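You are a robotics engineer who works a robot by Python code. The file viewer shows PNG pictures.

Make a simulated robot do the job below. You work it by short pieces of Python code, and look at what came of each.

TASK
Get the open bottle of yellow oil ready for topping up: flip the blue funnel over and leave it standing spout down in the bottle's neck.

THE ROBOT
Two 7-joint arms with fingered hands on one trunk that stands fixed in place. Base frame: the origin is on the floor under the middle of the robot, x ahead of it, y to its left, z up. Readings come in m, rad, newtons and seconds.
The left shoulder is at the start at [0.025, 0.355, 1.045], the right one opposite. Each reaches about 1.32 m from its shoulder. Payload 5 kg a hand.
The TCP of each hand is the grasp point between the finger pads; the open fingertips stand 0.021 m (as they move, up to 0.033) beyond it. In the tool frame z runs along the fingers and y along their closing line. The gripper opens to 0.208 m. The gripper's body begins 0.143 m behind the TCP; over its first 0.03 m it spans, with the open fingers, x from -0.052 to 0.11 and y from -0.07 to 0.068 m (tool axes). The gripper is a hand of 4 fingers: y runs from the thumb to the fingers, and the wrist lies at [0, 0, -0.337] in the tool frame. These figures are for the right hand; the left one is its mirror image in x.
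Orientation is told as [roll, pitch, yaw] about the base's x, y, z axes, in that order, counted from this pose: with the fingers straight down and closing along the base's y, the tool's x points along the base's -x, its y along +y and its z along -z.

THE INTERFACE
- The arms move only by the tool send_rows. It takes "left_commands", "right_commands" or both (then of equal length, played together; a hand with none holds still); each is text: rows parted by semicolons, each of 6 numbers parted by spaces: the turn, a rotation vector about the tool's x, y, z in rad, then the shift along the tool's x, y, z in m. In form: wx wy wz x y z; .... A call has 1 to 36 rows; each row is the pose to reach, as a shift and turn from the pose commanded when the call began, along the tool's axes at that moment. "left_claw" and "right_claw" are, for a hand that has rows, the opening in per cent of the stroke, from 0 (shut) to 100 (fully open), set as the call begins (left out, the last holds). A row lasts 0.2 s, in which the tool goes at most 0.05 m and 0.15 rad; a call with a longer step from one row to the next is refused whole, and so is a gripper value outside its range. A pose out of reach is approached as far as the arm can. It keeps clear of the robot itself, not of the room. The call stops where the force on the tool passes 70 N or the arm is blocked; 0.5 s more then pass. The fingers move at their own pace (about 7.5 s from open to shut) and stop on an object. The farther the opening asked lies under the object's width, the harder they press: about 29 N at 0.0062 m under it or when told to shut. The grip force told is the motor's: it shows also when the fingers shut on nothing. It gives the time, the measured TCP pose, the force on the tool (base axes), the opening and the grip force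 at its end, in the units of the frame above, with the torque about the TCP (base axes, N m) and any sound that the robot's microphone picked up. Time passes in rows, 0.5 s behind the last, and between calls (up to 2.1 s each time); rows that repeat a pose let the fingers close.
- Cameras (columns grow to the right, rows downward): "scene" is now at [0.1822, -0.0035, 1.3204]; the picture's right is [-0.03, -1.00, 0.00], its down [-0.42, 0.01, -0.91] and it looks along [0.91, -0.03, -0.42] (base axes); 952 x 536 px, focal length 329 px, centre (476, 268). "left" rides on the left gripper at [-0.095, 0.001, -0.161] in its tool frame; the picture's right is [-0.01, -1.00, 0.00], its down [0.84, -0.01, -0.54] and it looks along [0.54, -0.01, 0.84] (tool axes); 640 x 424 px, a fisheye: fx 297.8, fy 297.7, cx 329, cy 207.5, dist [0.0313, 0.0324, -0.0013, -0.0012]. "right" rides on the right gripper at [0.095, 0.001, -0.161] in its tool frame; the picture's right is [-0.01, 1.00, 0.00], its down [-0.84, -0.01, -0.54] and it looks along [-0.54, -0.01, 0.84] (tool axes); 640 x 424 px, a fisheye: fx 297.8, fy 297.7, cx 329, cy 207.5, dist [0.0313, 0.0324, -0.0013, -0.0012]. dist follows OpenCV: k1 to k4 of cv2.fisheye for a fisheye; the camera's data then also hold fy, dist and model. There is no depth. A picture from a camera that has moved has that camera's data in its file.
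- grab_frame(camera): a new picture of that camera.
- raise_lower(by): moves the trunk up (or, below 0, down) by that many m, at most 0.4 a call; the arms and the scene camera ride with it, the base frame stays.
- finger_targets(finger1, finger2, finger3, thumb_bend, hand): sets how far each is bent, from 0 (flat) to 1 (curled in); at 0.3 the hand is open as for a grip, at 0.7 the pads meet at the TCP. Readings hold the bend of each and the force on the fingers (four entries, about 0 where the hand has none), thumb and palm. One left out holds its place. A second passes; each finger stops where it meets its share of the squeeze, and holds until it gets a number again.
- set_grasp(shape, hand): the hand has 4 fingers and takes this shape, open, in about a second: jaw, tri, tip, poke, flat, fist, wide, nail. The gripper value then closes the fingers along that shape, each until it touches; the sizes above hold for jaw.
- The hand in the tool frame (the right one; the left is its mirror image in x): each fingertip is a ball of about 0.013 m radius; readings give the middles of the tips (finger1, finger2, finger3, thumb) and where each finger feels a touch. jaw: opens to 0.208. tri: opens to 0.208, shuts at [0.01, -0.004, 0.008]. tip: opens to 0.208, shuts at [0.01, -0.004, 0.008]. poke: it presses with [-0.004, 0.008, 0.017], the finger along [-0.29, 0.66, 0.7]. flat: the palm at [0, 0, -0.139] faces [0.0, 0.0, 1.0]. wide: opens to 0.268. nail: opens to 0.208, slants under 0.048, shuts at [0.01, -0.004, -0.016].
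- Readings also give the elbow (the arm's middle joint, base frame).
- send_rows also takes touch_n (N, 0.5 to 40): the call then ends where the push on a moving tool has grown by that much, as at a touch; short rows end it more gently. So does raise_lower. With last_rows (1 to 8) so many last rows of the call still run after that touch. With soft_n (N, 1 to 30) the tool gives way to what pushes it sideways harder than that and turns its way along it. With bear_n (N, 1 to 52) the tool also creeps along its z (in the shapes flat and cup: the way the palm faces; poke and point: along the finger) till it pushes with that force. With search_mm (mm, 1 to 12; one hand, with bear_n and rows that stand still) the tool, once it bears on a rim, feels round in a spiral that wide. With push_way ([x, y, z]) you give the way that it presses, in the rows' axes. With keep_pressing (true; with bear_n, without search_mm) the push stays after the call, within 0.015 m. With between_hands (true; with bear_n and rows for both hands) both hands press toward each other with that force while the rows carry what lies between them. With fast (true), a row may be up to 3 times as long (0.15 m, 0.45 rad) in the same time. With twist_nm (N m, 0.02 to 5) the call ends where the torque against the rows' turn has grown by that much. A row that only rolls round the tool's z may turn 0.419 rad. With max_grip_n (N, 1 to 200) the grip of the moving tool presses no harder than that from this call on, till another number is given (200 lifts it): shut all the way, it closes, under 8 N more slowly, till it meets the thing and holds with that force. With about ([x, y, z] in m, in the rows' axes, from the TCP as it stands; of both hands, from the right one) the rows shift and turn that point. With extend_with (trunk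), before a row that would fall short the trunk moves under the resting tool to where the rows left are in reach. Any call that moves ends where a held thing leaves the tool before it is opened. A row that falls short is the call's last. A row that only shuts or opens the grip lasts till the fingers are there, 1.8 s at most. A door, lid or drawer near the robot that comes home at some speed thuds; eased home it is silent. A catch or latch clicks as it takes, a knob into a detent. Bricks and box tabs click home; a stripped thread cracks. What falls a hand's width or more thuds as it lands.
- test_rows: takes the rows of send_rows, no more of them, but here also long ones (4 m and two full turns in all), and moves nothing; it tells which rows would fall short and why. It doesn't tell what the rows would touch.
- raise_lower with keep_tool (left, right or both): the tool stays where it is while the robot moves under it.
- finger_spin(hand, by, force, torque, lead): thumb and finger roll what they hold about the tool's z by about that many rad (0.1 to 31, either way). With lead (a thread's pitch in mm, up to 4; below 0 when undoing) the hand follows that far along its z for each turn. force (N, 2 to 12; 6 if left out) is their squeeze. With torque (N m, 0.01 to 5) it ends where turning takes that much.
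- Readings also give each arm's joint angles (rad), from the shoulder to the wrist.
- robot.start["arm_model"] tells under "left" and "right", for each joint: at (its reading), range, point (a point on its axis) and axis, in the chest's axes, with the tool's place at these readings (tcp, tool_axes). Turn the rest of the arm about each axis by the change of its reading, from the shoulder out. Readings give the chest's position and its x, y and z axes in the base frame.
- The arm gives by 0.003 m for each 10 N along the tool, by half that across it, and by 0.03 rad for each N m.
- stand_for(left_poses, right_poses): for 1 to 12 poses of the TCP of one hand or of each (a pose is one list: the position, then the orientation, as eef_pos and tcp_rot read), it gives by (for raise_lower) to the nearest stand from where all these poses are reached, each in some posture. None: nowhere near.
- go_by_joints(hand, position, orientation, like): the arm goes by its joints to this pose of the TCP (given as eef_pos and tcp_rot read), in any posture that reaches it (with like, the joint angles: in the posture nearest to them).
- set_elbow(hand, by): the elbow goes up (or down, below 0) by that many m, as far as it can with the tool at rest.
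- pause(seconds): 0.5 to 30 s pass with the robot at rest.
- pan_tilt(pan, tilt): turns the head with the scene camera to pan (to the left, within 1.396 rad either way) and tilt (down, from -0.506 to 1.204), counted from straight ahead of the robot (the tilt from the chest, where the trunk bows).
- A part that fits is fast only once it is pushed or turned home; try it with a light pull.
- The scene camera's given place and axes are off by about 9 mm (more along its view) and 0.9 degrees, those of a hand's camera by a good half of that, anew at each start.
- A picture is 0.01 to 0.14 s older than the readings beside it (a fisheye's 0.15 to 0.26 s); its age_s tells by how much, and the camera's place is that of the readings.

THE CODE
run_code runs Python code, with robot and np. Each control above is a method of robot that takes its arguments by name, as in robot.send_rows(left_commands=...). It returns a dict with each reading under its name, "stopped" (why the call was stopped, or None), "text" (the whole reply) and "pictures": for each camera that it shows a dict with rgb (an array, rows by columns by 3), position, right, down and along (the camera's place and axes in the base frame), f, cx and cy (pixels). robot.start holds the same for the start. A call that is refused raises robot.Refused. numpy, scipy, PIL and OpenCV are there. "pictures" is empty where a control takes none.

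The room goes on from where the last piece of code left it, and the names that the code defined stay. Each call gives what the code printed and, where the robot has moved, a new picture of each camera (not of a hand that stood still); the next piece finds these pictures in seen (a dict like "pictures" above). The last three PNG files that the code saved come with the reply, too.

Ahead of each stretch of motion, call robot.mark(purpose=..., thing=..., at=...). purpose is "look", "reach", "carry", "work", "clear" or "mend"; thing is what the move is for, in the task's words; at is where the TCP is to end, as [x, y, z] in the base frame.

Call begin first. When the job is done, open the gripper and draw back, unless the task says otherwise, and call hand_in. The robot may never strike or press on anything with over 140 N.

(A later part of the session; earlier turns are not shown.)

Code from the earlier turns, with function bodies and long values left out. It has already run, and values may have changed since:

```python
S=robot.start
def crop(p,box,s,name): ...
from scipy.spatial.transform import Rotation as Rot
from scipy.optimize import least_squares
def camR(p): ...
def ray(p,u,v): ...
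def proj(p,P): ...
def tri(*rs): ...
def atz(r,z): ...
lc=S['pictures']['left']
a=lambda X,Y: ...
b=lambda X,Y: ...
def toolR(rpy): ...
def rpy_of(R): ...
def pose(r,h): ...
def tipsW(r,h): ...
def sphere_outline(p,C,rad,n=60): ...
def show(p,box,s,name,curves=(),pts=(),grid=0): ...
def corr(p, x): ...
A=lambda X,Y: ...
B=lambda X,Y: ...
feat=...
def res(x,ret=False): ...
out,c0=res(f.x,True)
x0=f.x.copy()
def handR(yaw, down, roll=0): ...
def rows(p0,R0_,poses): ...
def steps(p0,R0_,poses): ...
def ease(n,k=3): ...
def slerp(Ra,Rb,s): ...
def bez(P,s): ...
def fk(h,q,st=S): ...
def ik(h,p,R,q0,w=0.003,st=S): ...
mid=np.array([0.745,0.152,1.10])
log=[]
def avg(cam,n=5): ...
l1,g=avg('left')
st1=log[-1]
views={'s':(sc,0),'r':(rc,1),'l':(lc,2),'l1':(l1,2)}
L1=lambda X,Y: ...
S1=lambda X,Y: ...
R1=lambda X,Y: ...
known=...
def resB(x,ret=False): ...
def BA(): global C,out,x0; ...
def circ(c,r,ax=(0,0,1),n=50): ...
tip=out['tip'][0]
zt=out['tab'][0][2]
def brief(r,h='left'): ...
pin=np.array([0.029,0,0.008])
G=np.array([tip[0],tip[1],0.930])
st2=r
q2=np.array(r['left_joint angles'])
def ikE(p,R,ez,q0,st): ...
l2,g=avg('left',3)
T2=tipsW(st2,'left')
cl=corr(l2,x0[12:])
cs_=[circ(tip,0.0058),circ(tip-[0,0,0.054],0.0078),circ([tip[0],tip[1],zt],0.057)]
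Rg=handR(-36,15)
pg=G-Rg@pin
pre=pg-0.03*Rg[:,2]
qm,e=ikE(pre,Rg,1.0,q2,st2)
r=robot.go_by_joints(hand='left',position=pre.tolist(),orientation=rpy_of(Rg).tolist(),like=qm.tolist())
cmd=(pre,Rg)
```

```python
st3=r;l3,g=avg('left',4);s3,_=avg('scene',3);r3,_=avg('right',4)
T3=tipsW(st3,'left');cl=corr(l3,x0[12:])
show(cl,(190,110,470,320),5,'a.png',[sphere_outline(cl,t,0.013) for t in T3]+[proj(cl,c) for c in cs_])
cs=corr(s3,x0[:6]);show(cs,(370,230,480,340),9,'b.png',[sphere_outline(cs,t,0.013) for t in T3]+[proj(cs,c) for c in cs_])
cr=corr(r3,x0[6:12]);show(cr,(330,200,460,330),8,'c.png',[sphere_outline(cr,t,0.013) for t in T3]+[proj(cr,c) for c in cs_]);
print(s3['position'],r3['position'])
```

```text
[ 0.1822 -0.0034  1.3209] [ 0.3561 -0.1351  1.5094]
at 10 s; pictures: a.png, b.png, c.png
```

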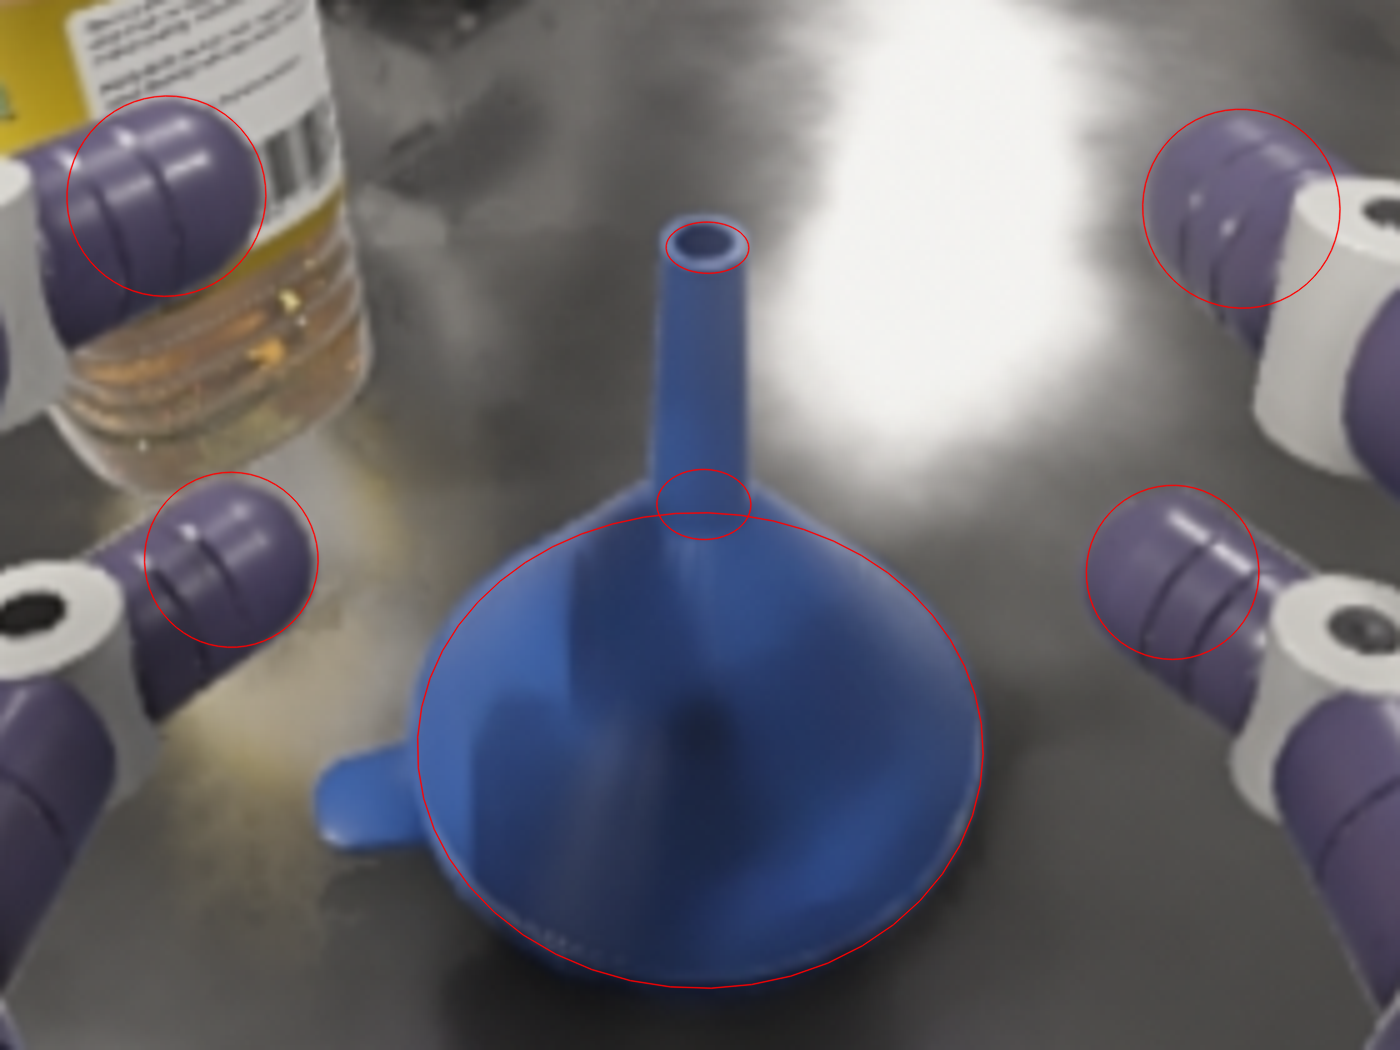

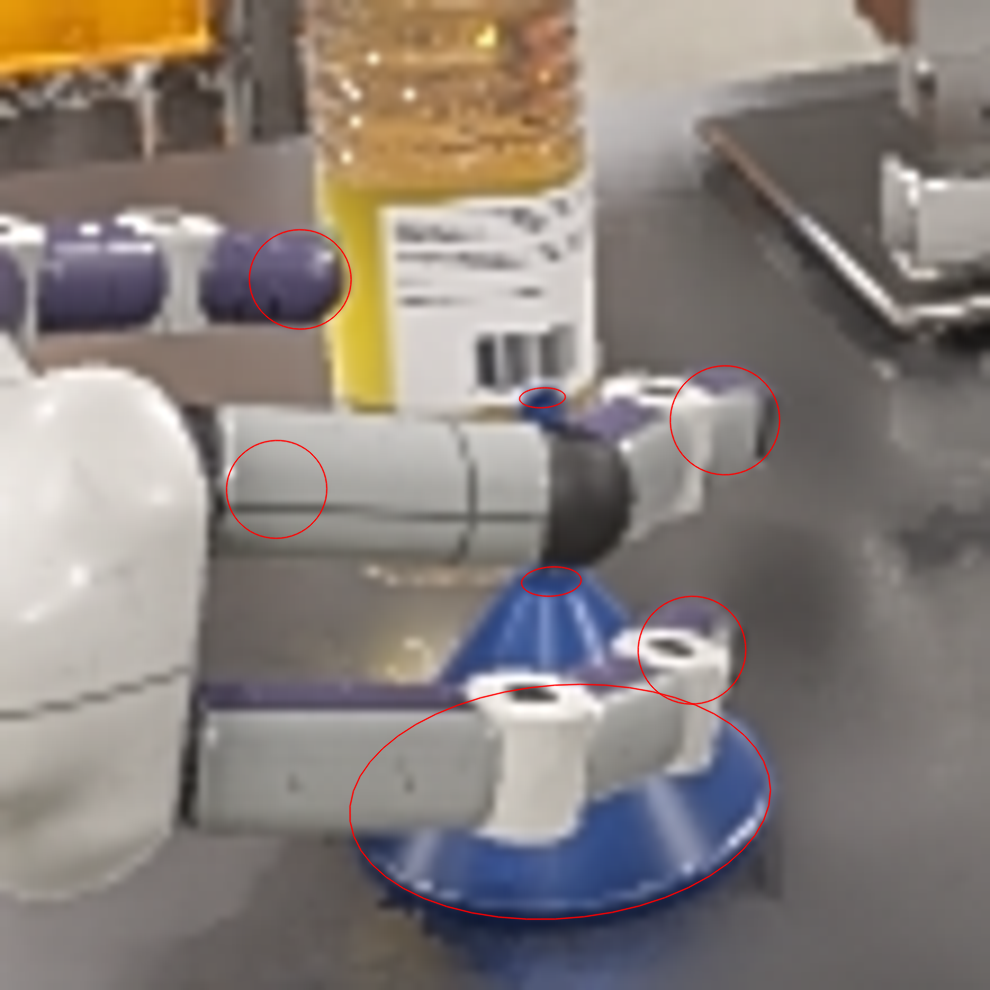

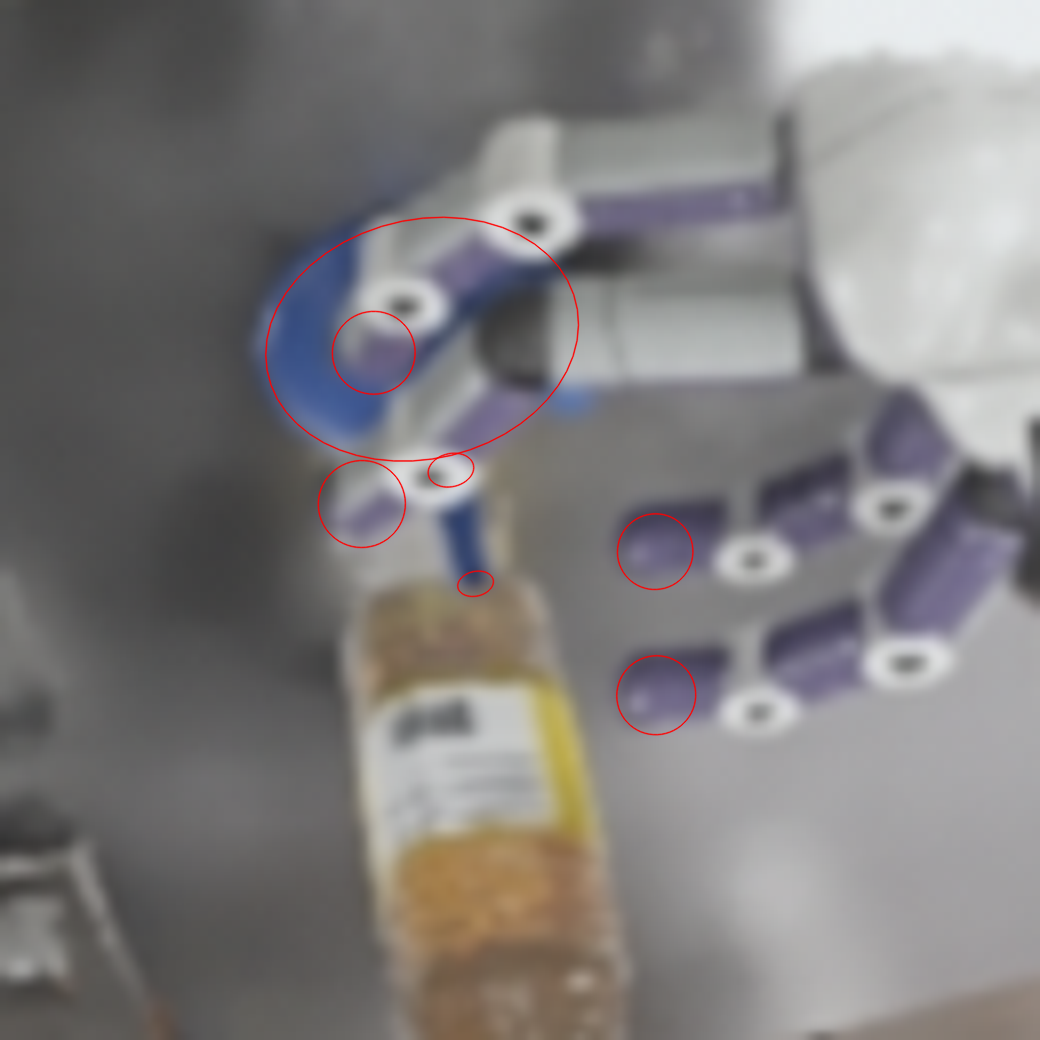

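```python
L3=lambda X,Y:(190+X/5,110+Y/5)
views['l3']=(l3,2)
known+=[('l3',T3,np.array([L1(165,599),L1(228,964),L1(1168,974),L1(1238,606)]),1.2),('s',T3[:1],np.array([(370+295/9,230+277/9)]),0.7),('r',T3[:2],np.array([(330+655/8,200+691/8),(330+654/8,200+546/8)]),0.7)]
feat['tip']['l3']=L3(703,241)
BA();tip=out['tip'][0]
G=np.array([tip[0],tip[1],tip[2]-0.054+0.0115]);pg=G-Rg@pin
pm,Rm=pose(st3,'left');print('pinch now',pm+Rm@pin,'G',G,'delta tool',Rm.T@(G-pm-Rm@pin))
tgt=cmd[0]+0.5*(G-pm-Rm@pin)+0.5*(pg-cmd[0])
path=[(cmd[0]+(tgt-cmd[0])*s,Rg) for s in ease(3,2)]
robot.mark(purpose='reach',thing='blue funnel',at=tgt.tolist())
r=robot.send_rows(left_commands=rows(*cmd,path));brief(r);log.append(r);cmd=path[-1]
pm,Rm=pose(r,'left');print('delta tool',Rm.T@(G-pm-Rm@pin))
st4=r;l4,_=avg('left',3);cl=corr(l4,x0[12:]);T4=tipsW(r,'left')
cs_=[circ(tip,0.006),circ(tip-[0,0,0.054],0.008),circ([tip[0],tip[1],zt],0.058)]
show(cl,(190,130,470,360),5,'a.png',[sphere_outline(cl,t,0.013) for t in T4]+[proj(cl,c) for c in cs_],proj(cl,[G,(T4[1]+T4[2])/2]));
```

```text
[[ 0.0088  0.0021  0.0253 -0.0053  0.011  -0.0124]
 [ 0.0022 -0.0011  0.0047 -0.0063  0.003  -0.004 ]
 [ 0.001   0.0009 -0.0057  0.0015 -0.0112 -0.0022]] 12.470009455299367
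tip [0.8901 0.0616 0.973 ] {'s': [0.16, 0.27], 'r': [0.26, 0.1], 'l1': [-0.24, -0.61], 'l3': [0.13, 0.19]}
tab [0.9097 0.1261 0.8517] {'s': [0.67, -0.1], 'r': [0.33, 0.36], 'l1': [-0.04, 0.32]}
mouth [1.0486 0.1025 1.1199] {'s': [-0.1, 0.54], 'r': [0.13, 0.44], 'l1': [0.11, -0.07]}
cap [0.6579 0.3686 0.8662] {'s': [-0.35, 0.16], 'l': [0.53, -0.41]}
corner [0.5273 0.4747 0.8501] {'s': [0.25, -0.07], 'l': [-0.58, 0.7]}
dr1 [ 0.4117 -1.3019  0.0125] {'l': [0.07, -0.64], 'r': [-0.1, -0.46]}
dr2 [ 0.3673 -1.1823 -0.0042] {'l': [-0.22, 0.32], 'r': [-0.06, 0.32]}
ring [1.0497 0.102  1.1   ] {'s': [0.06, 0.15], 'r': [0.24, 0.41], 'l1': [0.1, 0.09]}
c2 [ 1.6948 -0.4158  0.8272] {'s': [0.0, -0.02], 'l1': [0.0, 0.02]}
pb1 [ 1.1752 -0.0377  0.8636] {'s': [-0.37, -0.32], 'l1': [-0.04, 0.02], 'r': [-0.49, -0.36]}
pinch now [0.8661 0.0789 0.9366] G [0.8901 0.0616 0.9305] delta tool [-0.0017  0.0001  0.0302]
stopped None clock 10.8
left_eef_pos [0.8895, 0.0622, 0.9615]
left_tcp_rot [0.005, -1.304, -0.637]
left_wrist_force [-0.9, 1.0, -0.5]
left_ft_torque [-0.01, 0.02, -0.04]
left_width 0.1142
left_grasp_force 0.1
left_shape tip
left_bend [0.48, 0.48, 0.48, 0.48]
left_finger forces [0.0, 0.0, 0.0, 0.0, 0.0, 0.0]
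left_fingertips [[-0.0288, 0.0701, 0.0078], [0.0289, 0.07, 0.0081], [0.0295, -0.0702, 0.0089], [-0.0285, -0.0695, 0.0092]]
left_joint angles [1.4, 0.738, -1.328, 1.953, -2.585, 0.696, -0.616]
left_elbow [0.4197, 0.6726, 0.9811]
left joints allow a turn about the tool's z of [2.967, -4.538]
extra stops so far 1
delta tool [ 0.0007 -0.0002  0.001 ]
at 11 s; pictures: scene, left, a.png
```

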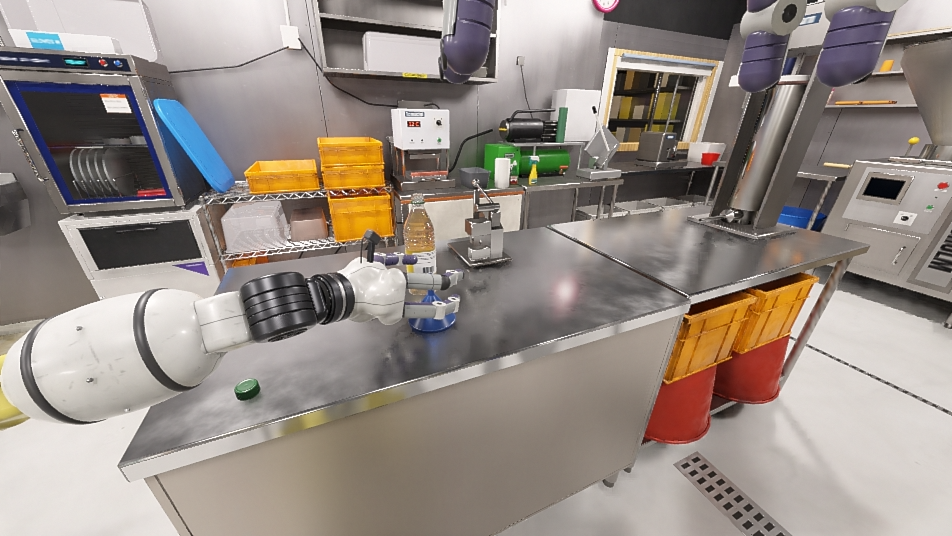

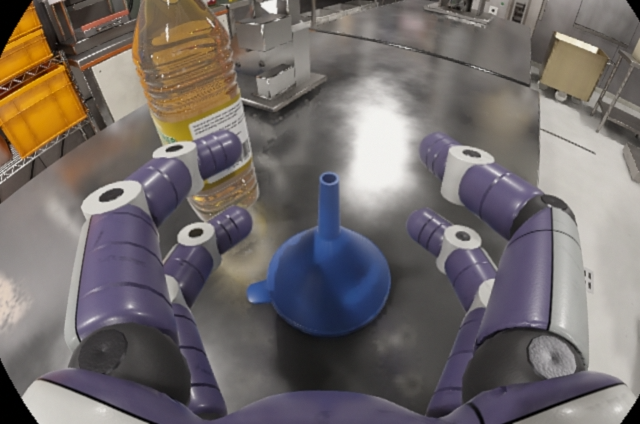

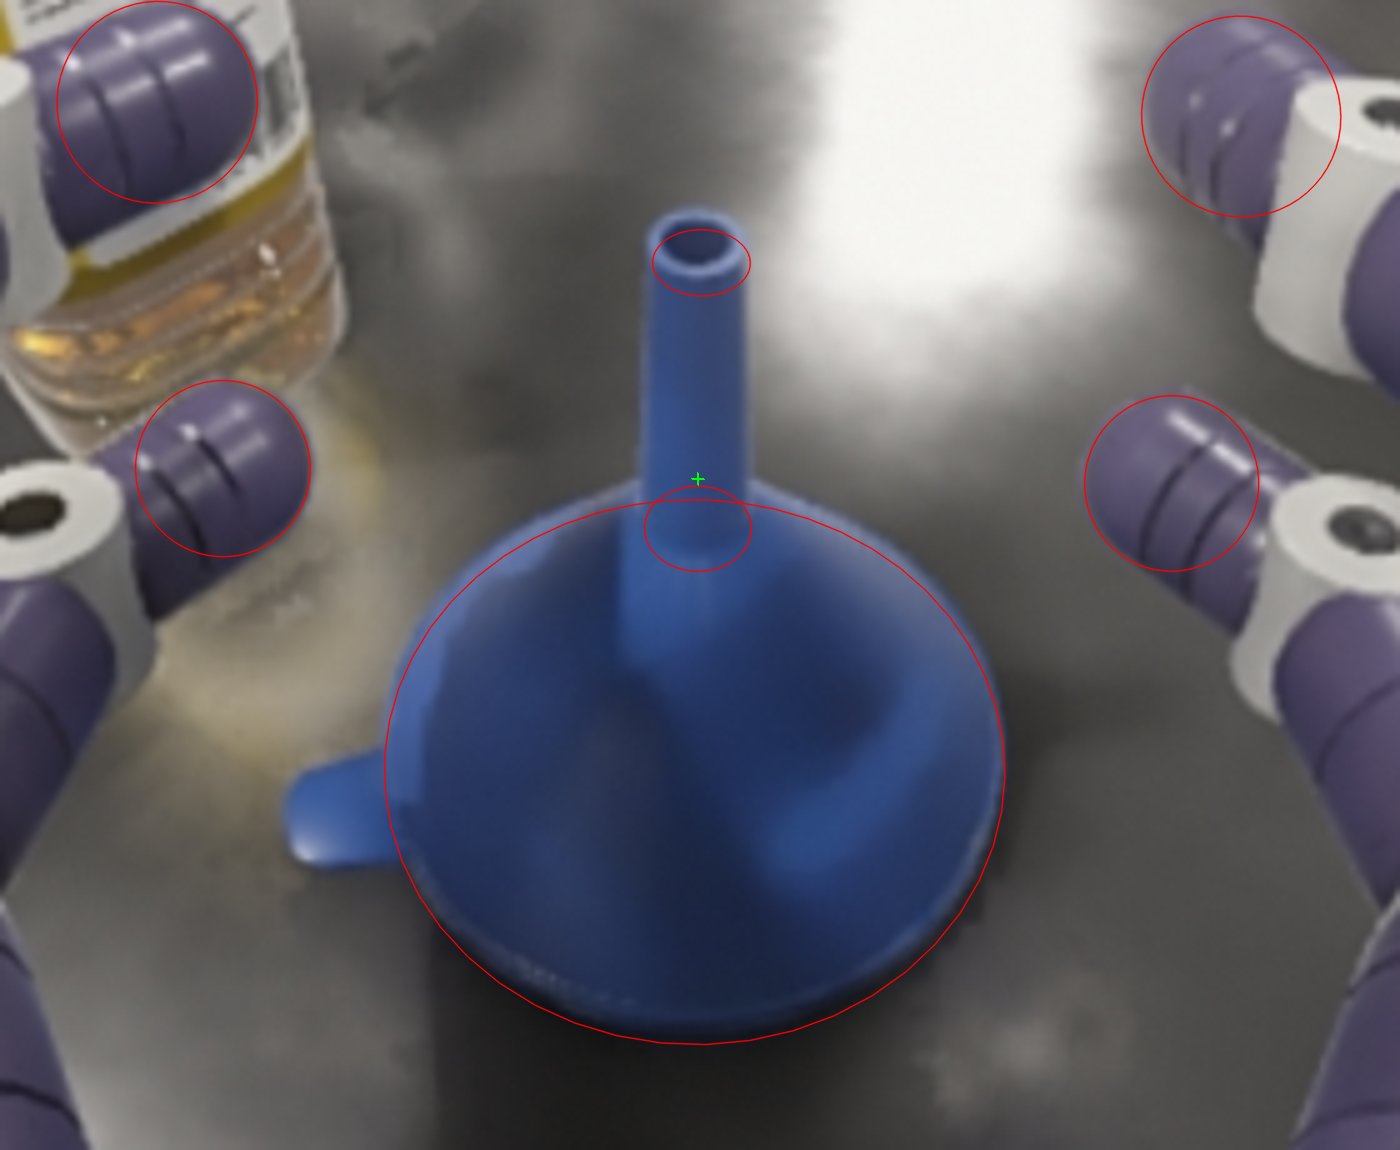

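```python
HE=[]
for st,p in[(S,lc),(st1,l1),(st2,l2),(st3,l3),(st4,l4)]:
    a_,b_=pose(st,'left');HE.append((b_.T@(p['position']-a_),b_.T@camR(p)));f_=fk('left',np.array(st['left_joint angles']),st)
    print(HE[-1][0],Rot.from_matrix(HE[-1][1]).as_rotvec(),'fk-read',f_[0]-a_,Rot.from_matrix(f_[1]@b_.T).as_rotvec())
hp=np.mean([h[0] for h in HE],0);hR=Rot.from_matrix([h[1] for h in HE]).mean().as_matrix()
def camat(p,pos,R,c=True):
    q=dict(p);q['position']=pos+R@hp;q['right'],q['down'],q['along']=(R@hR).T
    return corr(q,x0[12:]) if c else q
L4=lambda X,Y:(190+X/5,130+Y/5)
for nm,ps in [('read',[pose(st1,'left'),pose(st3,'left'),pose(st4,'left')]),('cmd',[(mid,handR(-33,12)),(pre,Rg),cmd])]:
    rs=[ray(camat(l1,*ps[0]),*L1(690,742)),ray(camat(l3,*ps[1]),*L3(703,241)),ray(camat(l4,*ps[2]),*L4(696,242))]
    for nm2,rr in [('hand',rs),('l4+scene+right',[rs[2],ray(C['s'],*feat['tip']['s']),ray(C['r'],*feat['tip']['r'])])]:
        P,e=tri(*rr);print(nm,nm2,P,np.round(e,4),'pinch offset in tool',ps[2][1].T@(P-[0,0,0.0425]-ps[2][0])-pin)
```

```text
[-0.0945  0.0004 -0.159 ] [-0.4439  0.4503 -1.5373] fk-read [ 0.0002 -0.001  -0.0009] [ 0.0012  0.0036 -0.0018]
[-0.0938  0.0002 -0.1609] [-0.4433  0.4501 -1.5373] fk-read [-0.0002 -0.0017 -0.0013] [-0.0011  0.0019  0.0004]
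[-0.0929  0.0014 -0.1602] [-0.4402  0.4473 -1.5373] fk-read [ 0.0004 -0.0001  0.0009] [-0.0017 -0.0009  0.0005]
[-0.094   0.0015 -0.161 ] [-0.4425  0.4517 -1.5368] fk-read [-0.0003  0.0008  0.0003] [ 0.0002  0.0015 -0.0016]
[-0.0934  0.0008 -0.1594] [-0.4403  0.4471 -1.5401] fk-read [-0.0001 -0.0003  0.0005] [-0.0016 -0.0035  0.    ]
read hand [0.8993 0.0554 0.9648] [0.0008 0.0008 0.0006] pinch offset in tool [0.0056 0.0003 0.0138]
read l4+scene+right [0.8911 0.0614 0.9732] [0.0012 0.0006 0.0012] pinch offset in tool [0.0003 0.0003 0.0018]
cmd hand [0.8927 0.0598 0.9729] [0.0007 0.0007 0.0005] pinch offset in tool [-0.0002  0.0002  0.0034]
cmd l4+scene+right [0.8909 0.0614 0.9733] [0.0011 0.0006 0.0011] pinch offset in tool [-0.      0.0004  0.0009]
at 11 s; pictures: none, as the robot has not moved
```

```python
r=robot.finger_targets(finger2=0.70,finger3=0.70,hand='left');brief(r);log.append(r)
```

```text
stopped None clock 12.1
left_eef_pos [0.8896, 0.062, 0.9614]
left_tcp_rot [0.007, -1.306, -0.638]
left_wrist_force [-0.3, -0.3, -0.2]
left_mean force [-0.14, 0.08, -0.07]
left_ft_torque [-0.03, -0.02, 0.02]
left_width 0.1245
left_grasp_force 0.0
left_shape fingers
left_bend [0.48, 0.59, 0.59, 0.48]
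left_finger forces [0.0, 0.1, 0.0, 0.1, 0.1, 0.0]
left_fingertips [[-0.0288, 0.0701, 0.0078], [0.0293, 0.0404, 0.0125], [0.0296, -0.0394, 0.0128], [-0.0285, -0.0695, 0.0092]]
left_joint angles [1.398, 0.738, -1.328, 1.953, -2.587, 0.696, -0.614]
left_elbow [0.4176, 0.6702, 0.9765]
extra right_mean force [0.14, 0.05, -0.05]
extra stops so far 1
at 12 s; pictures: scene, left
```

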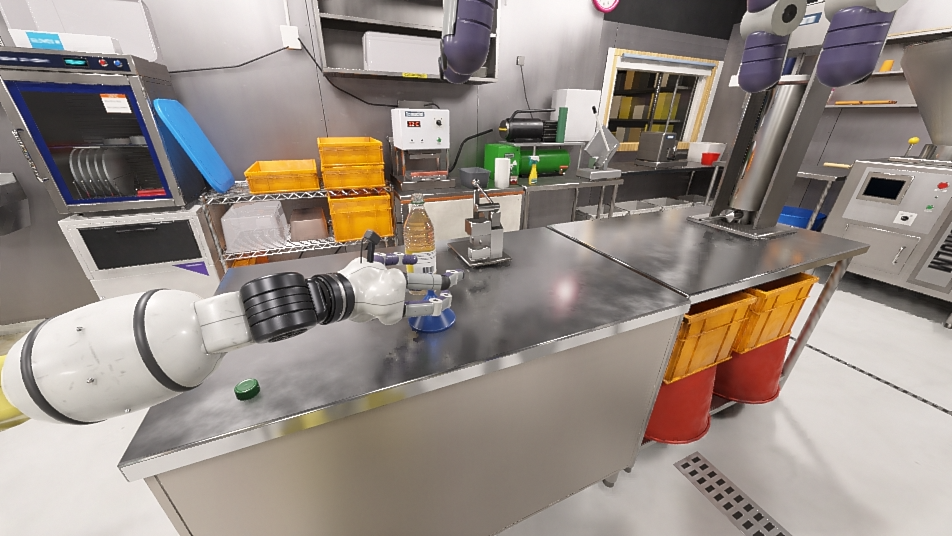

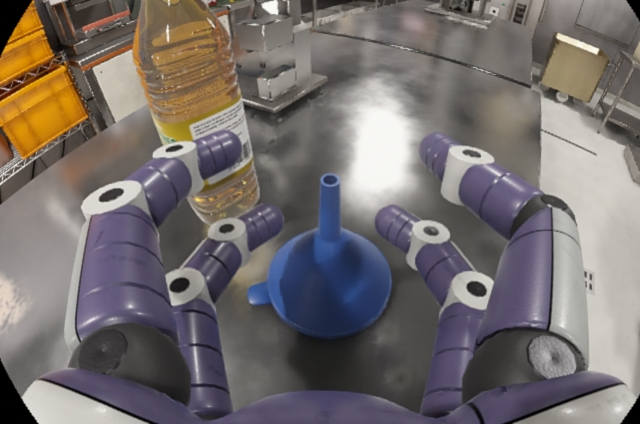

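```python
r=robot.pause(seconds=1.5);brief(r);log.append(r)
```

```text
stopped None clock 13.6
left_eef_pos [0.8896, 0.062, 0.9615]
left_tcp_rot [0.007, -1.306, -0.638]
left_wrist_force [0.8, -0.3, 0.8]
left_mean force [0.04, -0.16, 0.09]
left_ft_torque [-0.01, -0.03, 0.02]
left_width 0.1245
left_grasp_force 10.1
left_shape fingers
left_bend [0.48, 0.67, 0.67, 0.48]
left_finger forces [0.0, 10.4, 10.4, 0.0, 0.0, 0.1]
left_fingertips [[-0.0288, 0.0701, 0.0078], [0.0282, 0.0199, 0.0112], [0.0289, -0.0178, 0.0093], [-0.0285, -0.0695, 0.0092]]
left_touch [None, [0.0295, 0.0102, 0.0091], [0.0299, -0.0075, 0.0095], None]
left_joint angles [1.398, 0.738, -1.328, 1.953, -2.587, 0.696, -0.614]
left_elbow [0.4176, 0.6702, 0.9765]
extra right_mean force [0.17, 0.14, -0.04]
extra stops so far 1
at 14 s; pictures: scene
```

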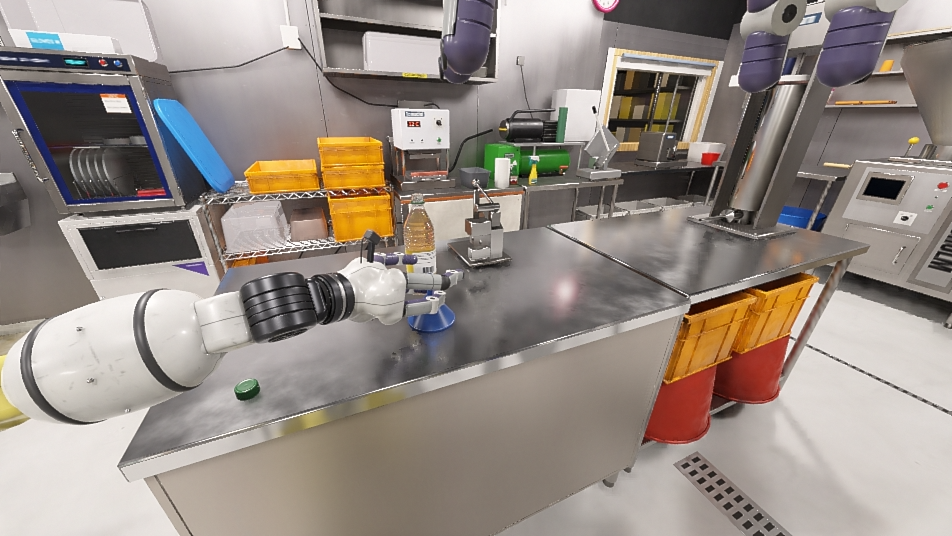

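```python
st5=r;l5,_=avg('left',3);q5=np.array(r['left_joint angles'])
pin=np.array([0.029,0.0005,0.0098]);u=Rg.T@[0,0,1.];tipT=pin+0.0425*u
def funnel_curves(pos,R,tipT=None,u_=None):
    t_=pos+R@tipT;a_=R@u_
    return [circ(t_,0.006,a_),circ(t_-0.054*a_,0.008,a_),circ(t_-0.121*a_,0.058,a_)]
cl=camat(l5,*cmd);show(cl,(190,130,470,360),5,'a.png',[proj(cl,c) for c in funnel_curves(*cmd,tipT,u)])
M=out['mouth'][0].copy();M[:2]=(M[:2]+out['ring'][0][:2])/2
def bottle_d(P):
    rr=np.hypot(P[:,0]-M[0],P[:,1]-M[1]);zs=np.linspace(0.85,M[2],60);rs=np.interp(zs,[0.85,1.04,1.09,1.12],[0.042,0.042,0.018,0.015])
    return np.hypot(np.maximum(rr[:,None]-rs,0),P[:,2:3]-zs).min()
def clear(pos,R):
    F=np.concatenate(funnel_curves(pos,R,tipT,u)+[circ(pos+R@(tipT-0.121*u),0.078,R@u)])
    H=pos+np.array([[-0.029,.07,.008],[-0.029,-.07,.008],[0.029,.02,.01],[0.029,-.02,.01],[-0.029,.1,-.05],[-0.029,-.1,-.05],[-0.11,0,-.15]])@R.T
    return round(bottle_d(F),3),round(bottle_d(H)-0.015,3),round(F[:,2].min()-0.85,3)
lift=cmd[0]+[-0.01,0.005,0.17]
Rp=handR(-35,-15,180);print('axis at place',Rp@u)
above=M+[0,0,0.03]-Rp@tipT;print(above)
ql,e=ikE(lift,Rg,1.03,q5,st5);print(ql,e)
for ez in (1.05,1.12,1.2):
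    qa,e=ikE(above,Rp,ez,np.array([1.7,0.5,-1.8,1.4,-1.3,-0.5,1.5]),st5);print(ez,qa,e)
    for nm,pp in [('in',above-[0,0,0.058]),('back',above-[0,0,0.058]-0.15*np.array([Rp[0,2],Rp[1,2],0]))]: print('  ',nm,ikE(pp,Rp,ez,qa,st5))
qa,e=ikE(above,Rp,1.15,qa,st5)
for s in np.linspace(0,1,13):
    a_,b_,pts=fk('left',ql+(qa-ql)*s,st5);print(round(s,2),a_,b_@u,round(pts[3][2],2),round(pts[5][2],2),clear(a_,b_))
```

```text
axis at place [-0. -0. -1.]
[1.0478 0.1038 1.1618]
[ 1.5118  0.6861 -1.1119  1.9181 -2.2709  0.8933 -0.8322] 1.1521149343166068e-12
1.05 [ 1.5949  0.6404 -1.5222  1.5256 -0.6743 -0.3423  0.633 ] 3.0008027404221685e-11
   in (array([ 1.6063,  0.6392, -1.654 ,  1.5255, -0.8769, -0.4308,  0.8673]), np.float64(3.0185384107494e-13))
   back (array([ 1.6112,  0.9159, -1.6578,  1.879 , -0.7772, -0.4817,  0.7343]), np.float64(2.5599581697538112e-11))
1.12 [ 1.7807  0.6267 -1.8018  1.5256 -0.8029 -0.4526  0.9433] 3.442416579925015e-11
   in (array([ 1.7891,  0.6055, -1.9325,  1.5255, -0.9079, -0.5593,  1.0843]), np.float64(2.3129745803601455e-15))
   back (array([ 1.8423,  0.8809, -1.959 ,  1.879 , -0.8548, -0.5981,  0.9464]), np.float64(4.278064344447951e-11))
1.2 [ 1.9825  0.5577 -2.119   1.5256 -0.8425 -0.5967  1.2084] 9.477984473613276e-11
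   in (array([ 1.9825,  0.5113, -2.2488,  1.5255, -0.8809, -0.7189,  1.2981]), np.float64(2.6680854904951636e-09))
   back (array([ 2.0698,  0.7877, -2.2733,  1.879 , -0.8845, -0.7456,  1.1456]), np.float64(1.7950168603490454e-11))
0.0 [0.8798 0.0668 1.1311] [-0.     -0.      0.9999] 1.03 1.22 (np.float64(0.051), np.float64(0.093), np.float64(0.172))
0.08 [0.8687 0.0291 1.1137] [0.1715 0.1756 0.9694] 1.04 1.21 (np.float64(0.1), np.float64(0.094), np.float64(0.139))
0.17 [ 0.8586 -0.0017  1.1021] [0.3496 0.335  0.8749] 1.05 1.19 (np.float64(0.157), np.float64(0.098), np.float64(0.119))
0.25 [ 0.8516 -0.0257  1.0962] [0.5115 0.472  0.718 ] 1.06 1.18 (np.float64(0.19), np.float64(0.106), np.float64(0.113))
0.33 [ 0.8496 -0.0428  1.0956] [0.6364 0.581  0.5072] 1.07 1.17 (np.float64(0.199), np.float64(0.122), np.float64(0.123))
0.42 [ 0.8539 -0.053   1.0995] [0.7087 0.6567 0.2576] 1.08 1.15 (np.float64(0.202), np.float64(0.14), np.float64(0.145))
0.5 [ 0.8653 -0.056   1.1067] [ 0.7198  0.694  -0.0114] 1.09 1.14 (np.float64(0.198), np.float64(0.126), np.float64(0.179))
0.58 [ 0.8838 -0.0514  1.1161] [ 0.6698  0.6883 -0.2784] 1.1 1.13 (np.float64(0.186), np.float64(0.105), np.float64(0.221))
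0.67 [ 0.9091 -0.0386  1.1265] [ 0.5672  0.6362 -0.5229] 1.11 1.11 (np.float64(0.166), np.float64(0.089), np.float64(0.265))
0.75 [ 0.9401 -0.0171  1.1369] [ 0.4277  0.5368 -0.7272] 1.12 1.1 (np.float64(0.135), np.float64(0.065), np.float64(0.274))
0.83 [0.9749 0.0137 1.1465] [ 0.2719  0.3924 -0.8786] 1.13 1.09 (np.float64(0.092), np.float64(0.031), np.float64(0.283))
0.92 [1.0117 0.054  1.1549] [ 0.1224  0.2098 -0.97  ] 1.14 1.08 (np.float64(0.045), np.float64(0.012), np.float64(0.292))
1.0 [1.0478 0.1038 1.1618] [ 0.      0.     -0.9999] 1.15 1.07 (np.float64(0.03), np.float64(0.043), np.float64(0.3))
at 14 s; pictures: a.png
```

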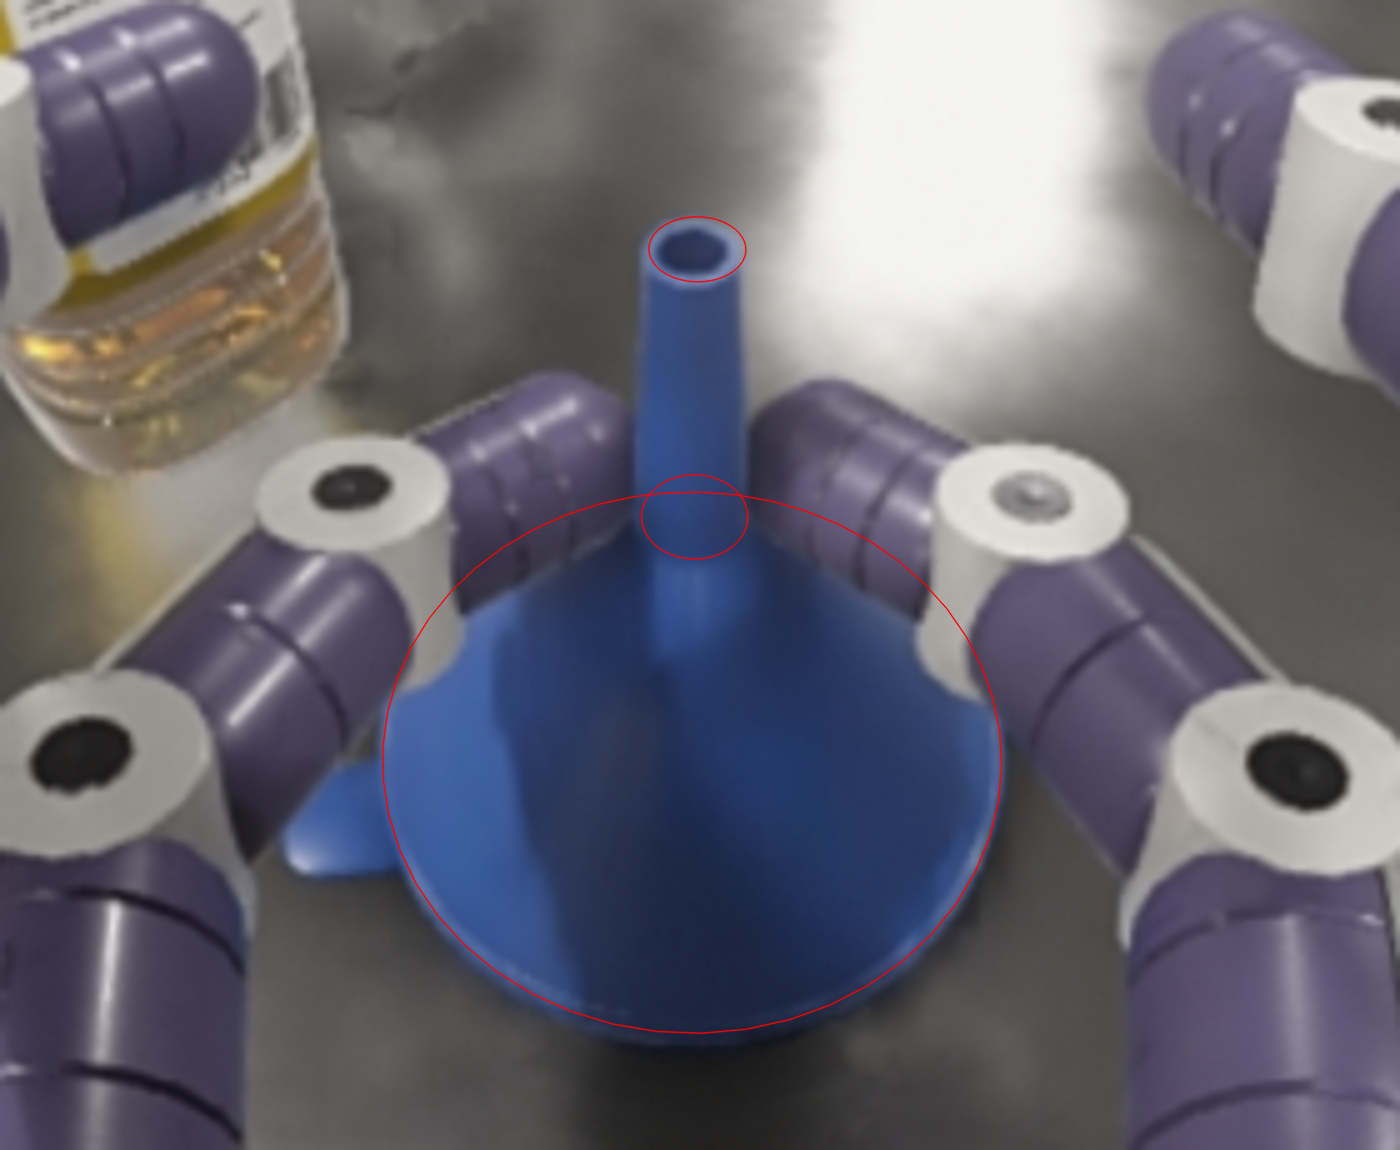

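```python
lift=cmd[0]+[-0.01,0.005,0.16]
path=[(cmd[0]+(lift-cmd[0])*s,Rg) for s in ease(8,3)]
t=robot.test_rows(left_commands=rows(*cmd,path));print(t['text'],steps(*cmd,path))
if 'every row is in reach' in t['text']:
    robot.mark(purpose='carry',thing='blue funnel',at=lift.tolist())
    r=robot.send_rows(left_commands=rows(*cmd,path));brief(r);log.append(r);cmd=path[-1]
    st6=r;l6,_=avg('left',4)
    cl=camat(l6,*cmd);show(cl,(100,20,470,360),4,'a.png',[proj(cl,c) for c in funnel_curves(*cmd,tipT,u)+[circ(M,0.0148),circ(out['ring'][0],0.0175)]])
```

```text
every row is in reach
left fingertips at the last pose, as now bent (base frame): [[0.933, 0.114, 1.147], [0.894, 0.081, 1.09], [0.871, 0.051, 1.091], [0.852, 0.001, 1.147]] (np.float64(0.02673169155390924), 0.0)
stopped None clock 15.6
left_eef_pos [0.8815, 0.0673, 1.1212]
left_tcp_rot [0.006, -1.303, -0.638]
left_wrist_force [-0.1, -0.6, 0.3]
left_ft_torque [-0.02, 0.01, -0.02]
left_width 0.1245
left_grasp_force 9.7
left_shape fingers
left_bend [0.48, 0.67, 0.67, 0.48]
left_finger forces [0.0, 10.2, 10.5, 0.0, 0.0, 0.0]
left_fingertips [[-0.0288, 0.0701, 0.0078], [0.0282, 0.0199, 0.0112], [0.0289, -0.0178, 0.0093], [-0.0285, -0.0695, 0.0092]]
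left_touch [None, [0.0309, 0.0095, 0.0092], [0.0301, -0.0082, 0.01], None]
left_joint angles [1.649, 0.735, -1.309, 1.92, -2.269, 0.784, -0.724]
left_elbow [0.4237, 0.6702, 1.0809]
left joints allow a turn about the tool's z of [3.491, -4.887]
extra stops so far 1
at 16 s; pictures: scene, left, a.png
```

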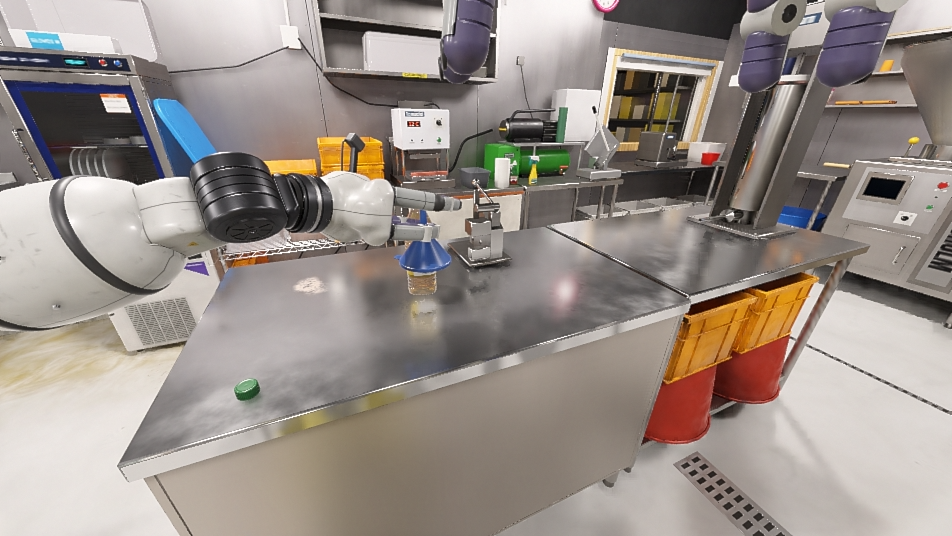

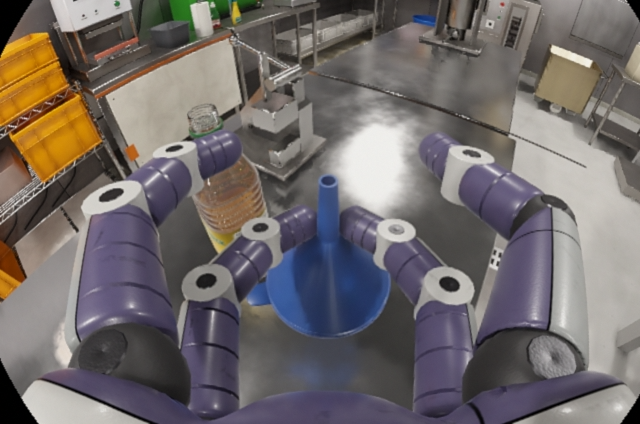

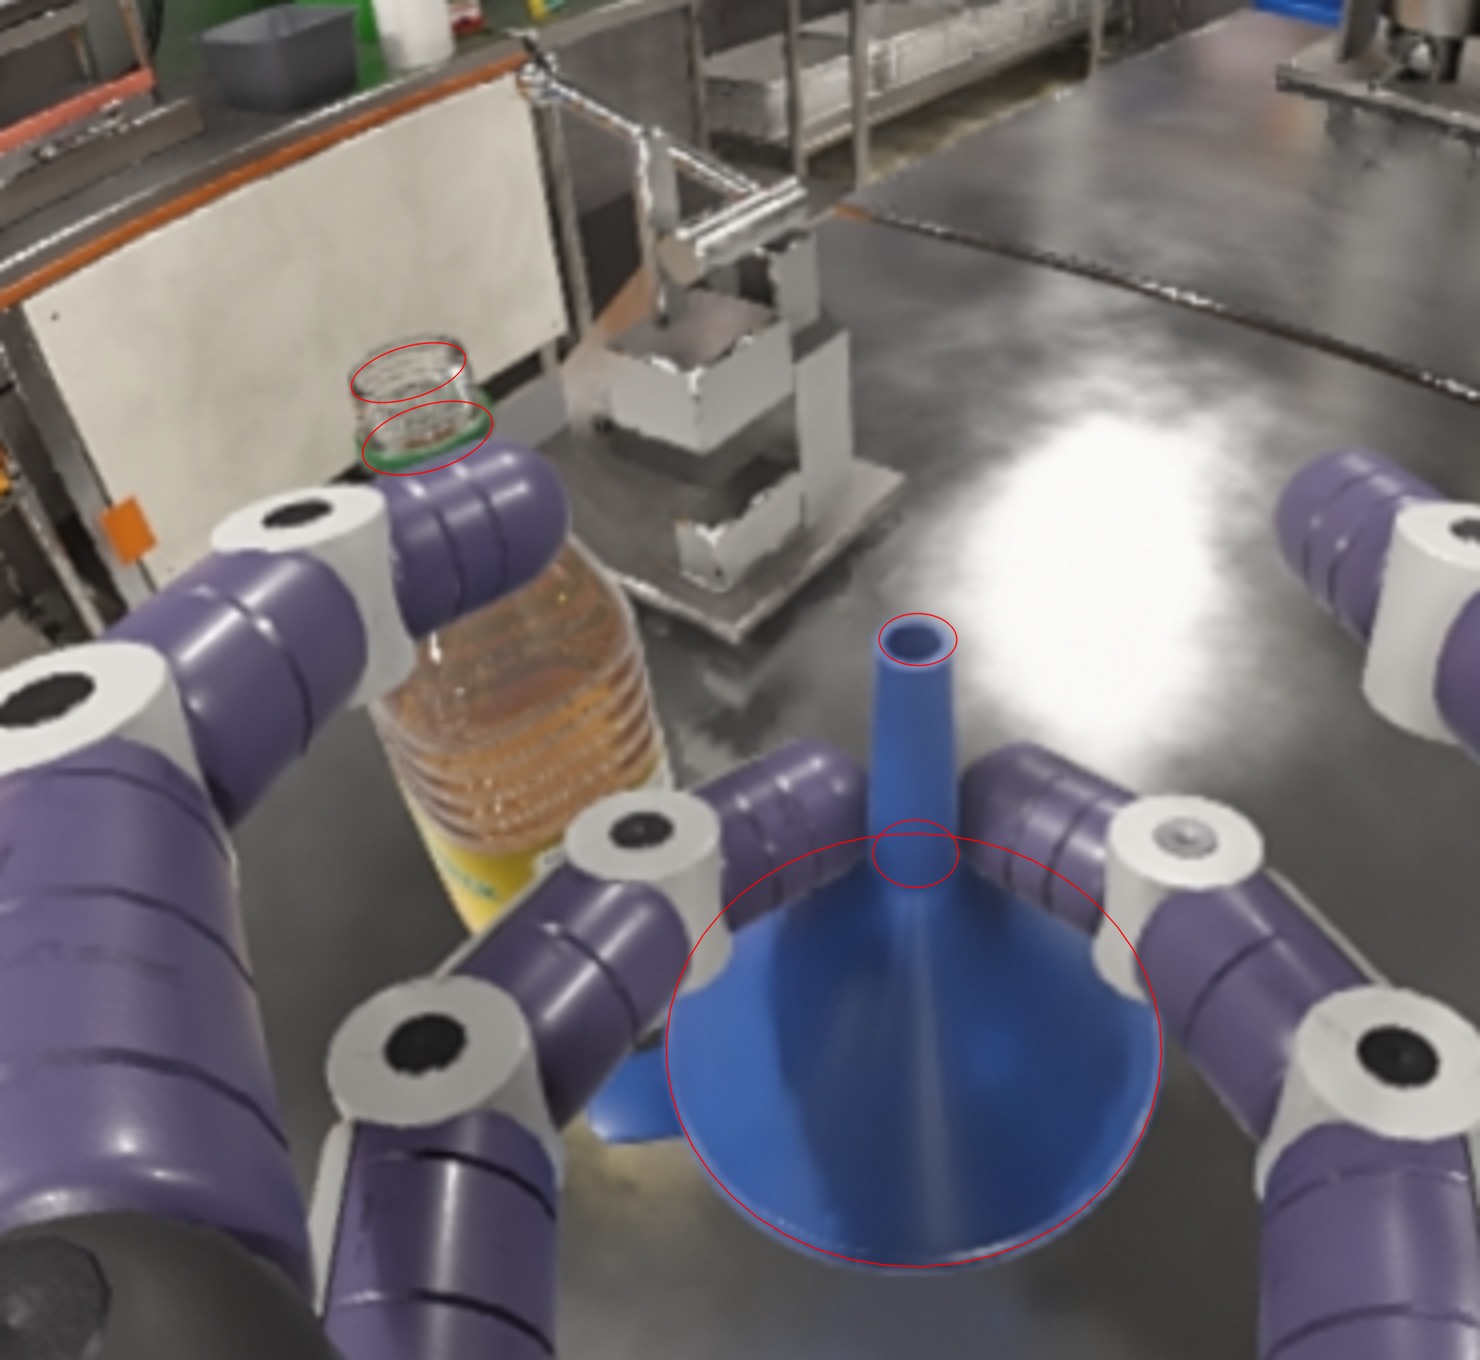

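```python
L6=lambda X,Y:(100+X/4,20+Y/4)
views['l6']=(camat(l6,*pose(st6,'left'),c=False),2)
feat['mouth']['l6']=L6(406,366);feat['ring']['l6']=L6(424,432);feat['pb1']['l6']=L6(737,628)
BA()
M=out['mouth'][0].copy();M[:2]=(M[:2]+out['ring'][0][:2])/2
q6=np.array(st6['left_joint angles'])
for yaw in (-30,-35):
    Rp=handR(yaw,-15,180);fw=np.array([Rp[0,2],Rp[1,2],0]);fw/=np.linalg.norm(fw)
    near=M+[0,0,0.04]-Rp@tipT-0.05*fw
    qa,e=ikE(near,Rp,1.14,np.array([1.7,0.5,-1.8,1.4,-1.0,-0.5,1.0]),st6);print(near,qa,e)
    for s in np.linspace(0,1,13):
        a_,b_,pts=fk('left',q6+(qa-q6)*s,st6);print(round(s,2),a_,round(pts[3][2],2),round(pts[5][2],2),np.array(clear(a_,b_)))
```

```text
[[ 0.0084  0.0024  0.025  -0.0049  0.0117 -0.0117]
 [ 0.002  -0.0014  0.0047 -0.0072  0.0031 -0.0033]
 [ 0.0012  0.0011 -0.0058  0.0022 -0.012  -0.0034]] 15.297929561004384
tip [0.8903 0.0616 0.9728] {'s': [0.15, 0.33], 'r': [0.29, -0.05], 'l1': [-0.15, -0.55], 'l3': [0.07, 0.12]}
tab [0.9101 0.1261 0.8516] {'s': [0.66, -0.08], 'r': [0.35, 0.24], 'l1': [-0.06, 0.25]}
mouth [1.0518 0.1023 1.12  ] {'s': [0.02, 0.29], 'r': [-0.12, 0.88], 'l1': [-0.17, -0.55], 'l6': [0.14, 0.47]}
cap [0.6584 0.3691 0.8661] {'s': [-0.42, 0.17], 'l': [0.7, -0.49]}
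corner [0.5278 0.4752 0.85  ] {'s': [0.21, -0.07], 'l': [-0.45, 0.56]}
dr1 [ 0.4124 -1.3034  0.0084] {'l': [0.16, -0.48], 'r': [-0.02, -0.42]}
dr2 [ 0.368  -1.1833 -0.0079] {'l': [-0.13, 0.45], 'r': [0.02, 0.38]}
ring [1.0531 0.1021 1.0997] {'s': [0.08, 0.05], 'r': [0.08, 0.73], 'l1': [-0.36, -0.15], 'l6': [0.33, 0.27]}
c2 [ 1.7026 -0.4189  0.8252] {'s': [0.01, -0.07], 'l1': [0.0, 0.06]}
pb1 [ 1.1823 -0.0388  0.8607] {'s': [-0.19, -0.35], 'l1': [-0.71, -0.22], 'r': [-0.94, 0.04], 'l6': [0.37, 0.56]}
[1.0077 0.1286 1.172 ] [ 1.8426  0.6926 -1.8457  1.6935 -0.5558 -0.5866  0.7068] 3.9387247446517393e-11
0.0 [0.8815 0.0691 1.1197] 1.08 1.21 [0.053 0.091 0.16 ]
0.08 [0.8624 0.0351 1.1036] 1.08 1.2 [0.107 0.097 0.129]
0.17 [0.8444 0.0069 1.0963] 1.09 1.19 [0.168 0.107 0.113]
0.25 [ 0.8301 -0.0149  1.0972] 1.09 1.18 [0.206 0.126 0.114]
0.33 [ 0.8218 -0.0302  1.105 ] 1.1 1.17 [0.22  0.145 0.132]
0.42 [ 0.821  -0.0384  1.118 ] 1.1 1.16 [0.228 0.165 0.163]
0.5 [ 0.8287 -0.0392  1.1339] 1.11 1.15 [0.228 0.168 0.206]
0.58 [ 0.8449 -0.0322  1.1504] 1.11 1.13 [0.219 0.151 0.254]
0.67 [ 0.8691 -0.017   1.1653] 1.12 1.12 [0.195 0.137 0.304]
0.75 [0.8997 0.0068 1.1763] 1.12 1.11 [0.161 0.113 0.313]
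0.83 [0.9348 0.0391 1.1818] 1.13 1.1 [0.12  0.071 0.318]
0.92 [0.9717 0.0799 1.1806] 1.13 1.09 [0.078 0.043 0.317]
1.0 [1.0077 0.1286 1.172 ] 1.14 1.08 [0.049 0.054 0.31 ]
[1.0102 0.1324 1.172 ] [ 1.8474  0.7102 -1.8613  1.6471 -0.7623 -0.4852  0.9299] 1.5810778796990807e-12
0.0 [0.8815 0.0691 1.1197] 1.08 1.21 [0.053 0.091 0.16 ]
0.08 [0.8685 0.0413 1.1034] 1.08 1.2 [0.099 0.091 0.128]
0.17 [0.8566 0.0183 1.0943] 1.09 1.19 [0.151 0.093 0.111]
0.25 [0.8476 0.0004 1.0918] 1.09 1.18 [0.183 0.106 0.109]
0.33 [ 0.8431 -0.012   1.0954] 1.1 1.17 [0.191 0.123 0.122]
0.42 [ 0.8444 -0.0187  1.1037] 1.1 1.16 [0.195 0.139 0.149]
0.5 [ 0.8523 -0.019   1.1155] 1.11 1.14 [0.193 0.15  0.187]
0.58 [ 0.8668 -0.0127  1.129 ] 1.11 1.13 [0.184 0.139 0.232]
0.67 [0.8876 0.0008 1.1427] 1.12 1.12 [0.166 0.121 0.281]
0.75 [0.9139 0.0219 1.1551] 1.12 1.11 [0.136 0.083 0.292]
0.83 [0.9443 0.0509 1.1647] 1.13 1.1 [0.101 0.049 0.301]
0.92 [0.9771 0.0877 1.1706] 1.13 1.09 [0.066 0.033 0.307]
1.0 [1.0102 0.1324 1.172 ] 1.14 1.08 [0.049 0.054 0.31 ]
at 16 s; pictures: none, as the robot has not moved
```

```python
robot.mark(purpose='carry',thing='blue funnel',at=near.tolist())
print(rpy_of(Rp),np.abs(toolR(rpy_of(Rp))-Rp).max())
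r=robot.go_by_joints(hand='left',position=near.tolist(),orientation=rpy_of(Rp).tolist(),like=qa.tolist());brief(r);log.append(r)
cmd=(near,Rp) if not r['stopped'] else pose(r,'left')
st7=r;l7,_=avg('left',4);s7,_=avg('scene',4);r7,_=avg('right',4)
def overlay(st,l,s,rr):
    ps=pose(st,'left');cur=funnel_curves(*ps,tipT,u)+[circ(M,0.015),circ([M[0],M[1],out['ring'][0][2]],0.018)]
    cl=camat(l,*ps);show(cl,(220,40,440,360),4,'a.png',[proj(cl,c) for c in cur])
    cs=corr(s,x0[:6]);show(cs,(370,125,460,235),10,'b.png',[proj(cs,c) for c in cur])
    cr=corr(rr,x0[6:12]);show(cr,(360,320,460,420),10,'c.png',[proj(cr,c) for c in cur])
overlay(st7,l7,s7,r7)
```

```text
[ 3.1416  1.309  -0.6109] 4.163336342344337e-16
Traceback (most recent call last):
  File "code24", line 4, in <module>
    r=robot.go_by_joints(hand='left',position=near.tolist(),orientation=rpy_of(Rp).tolist(),like=qa.tolist());brief(r);log.append(r)
Refused: it found no way there; nothing moved
at 16 s; pictures: scene
```

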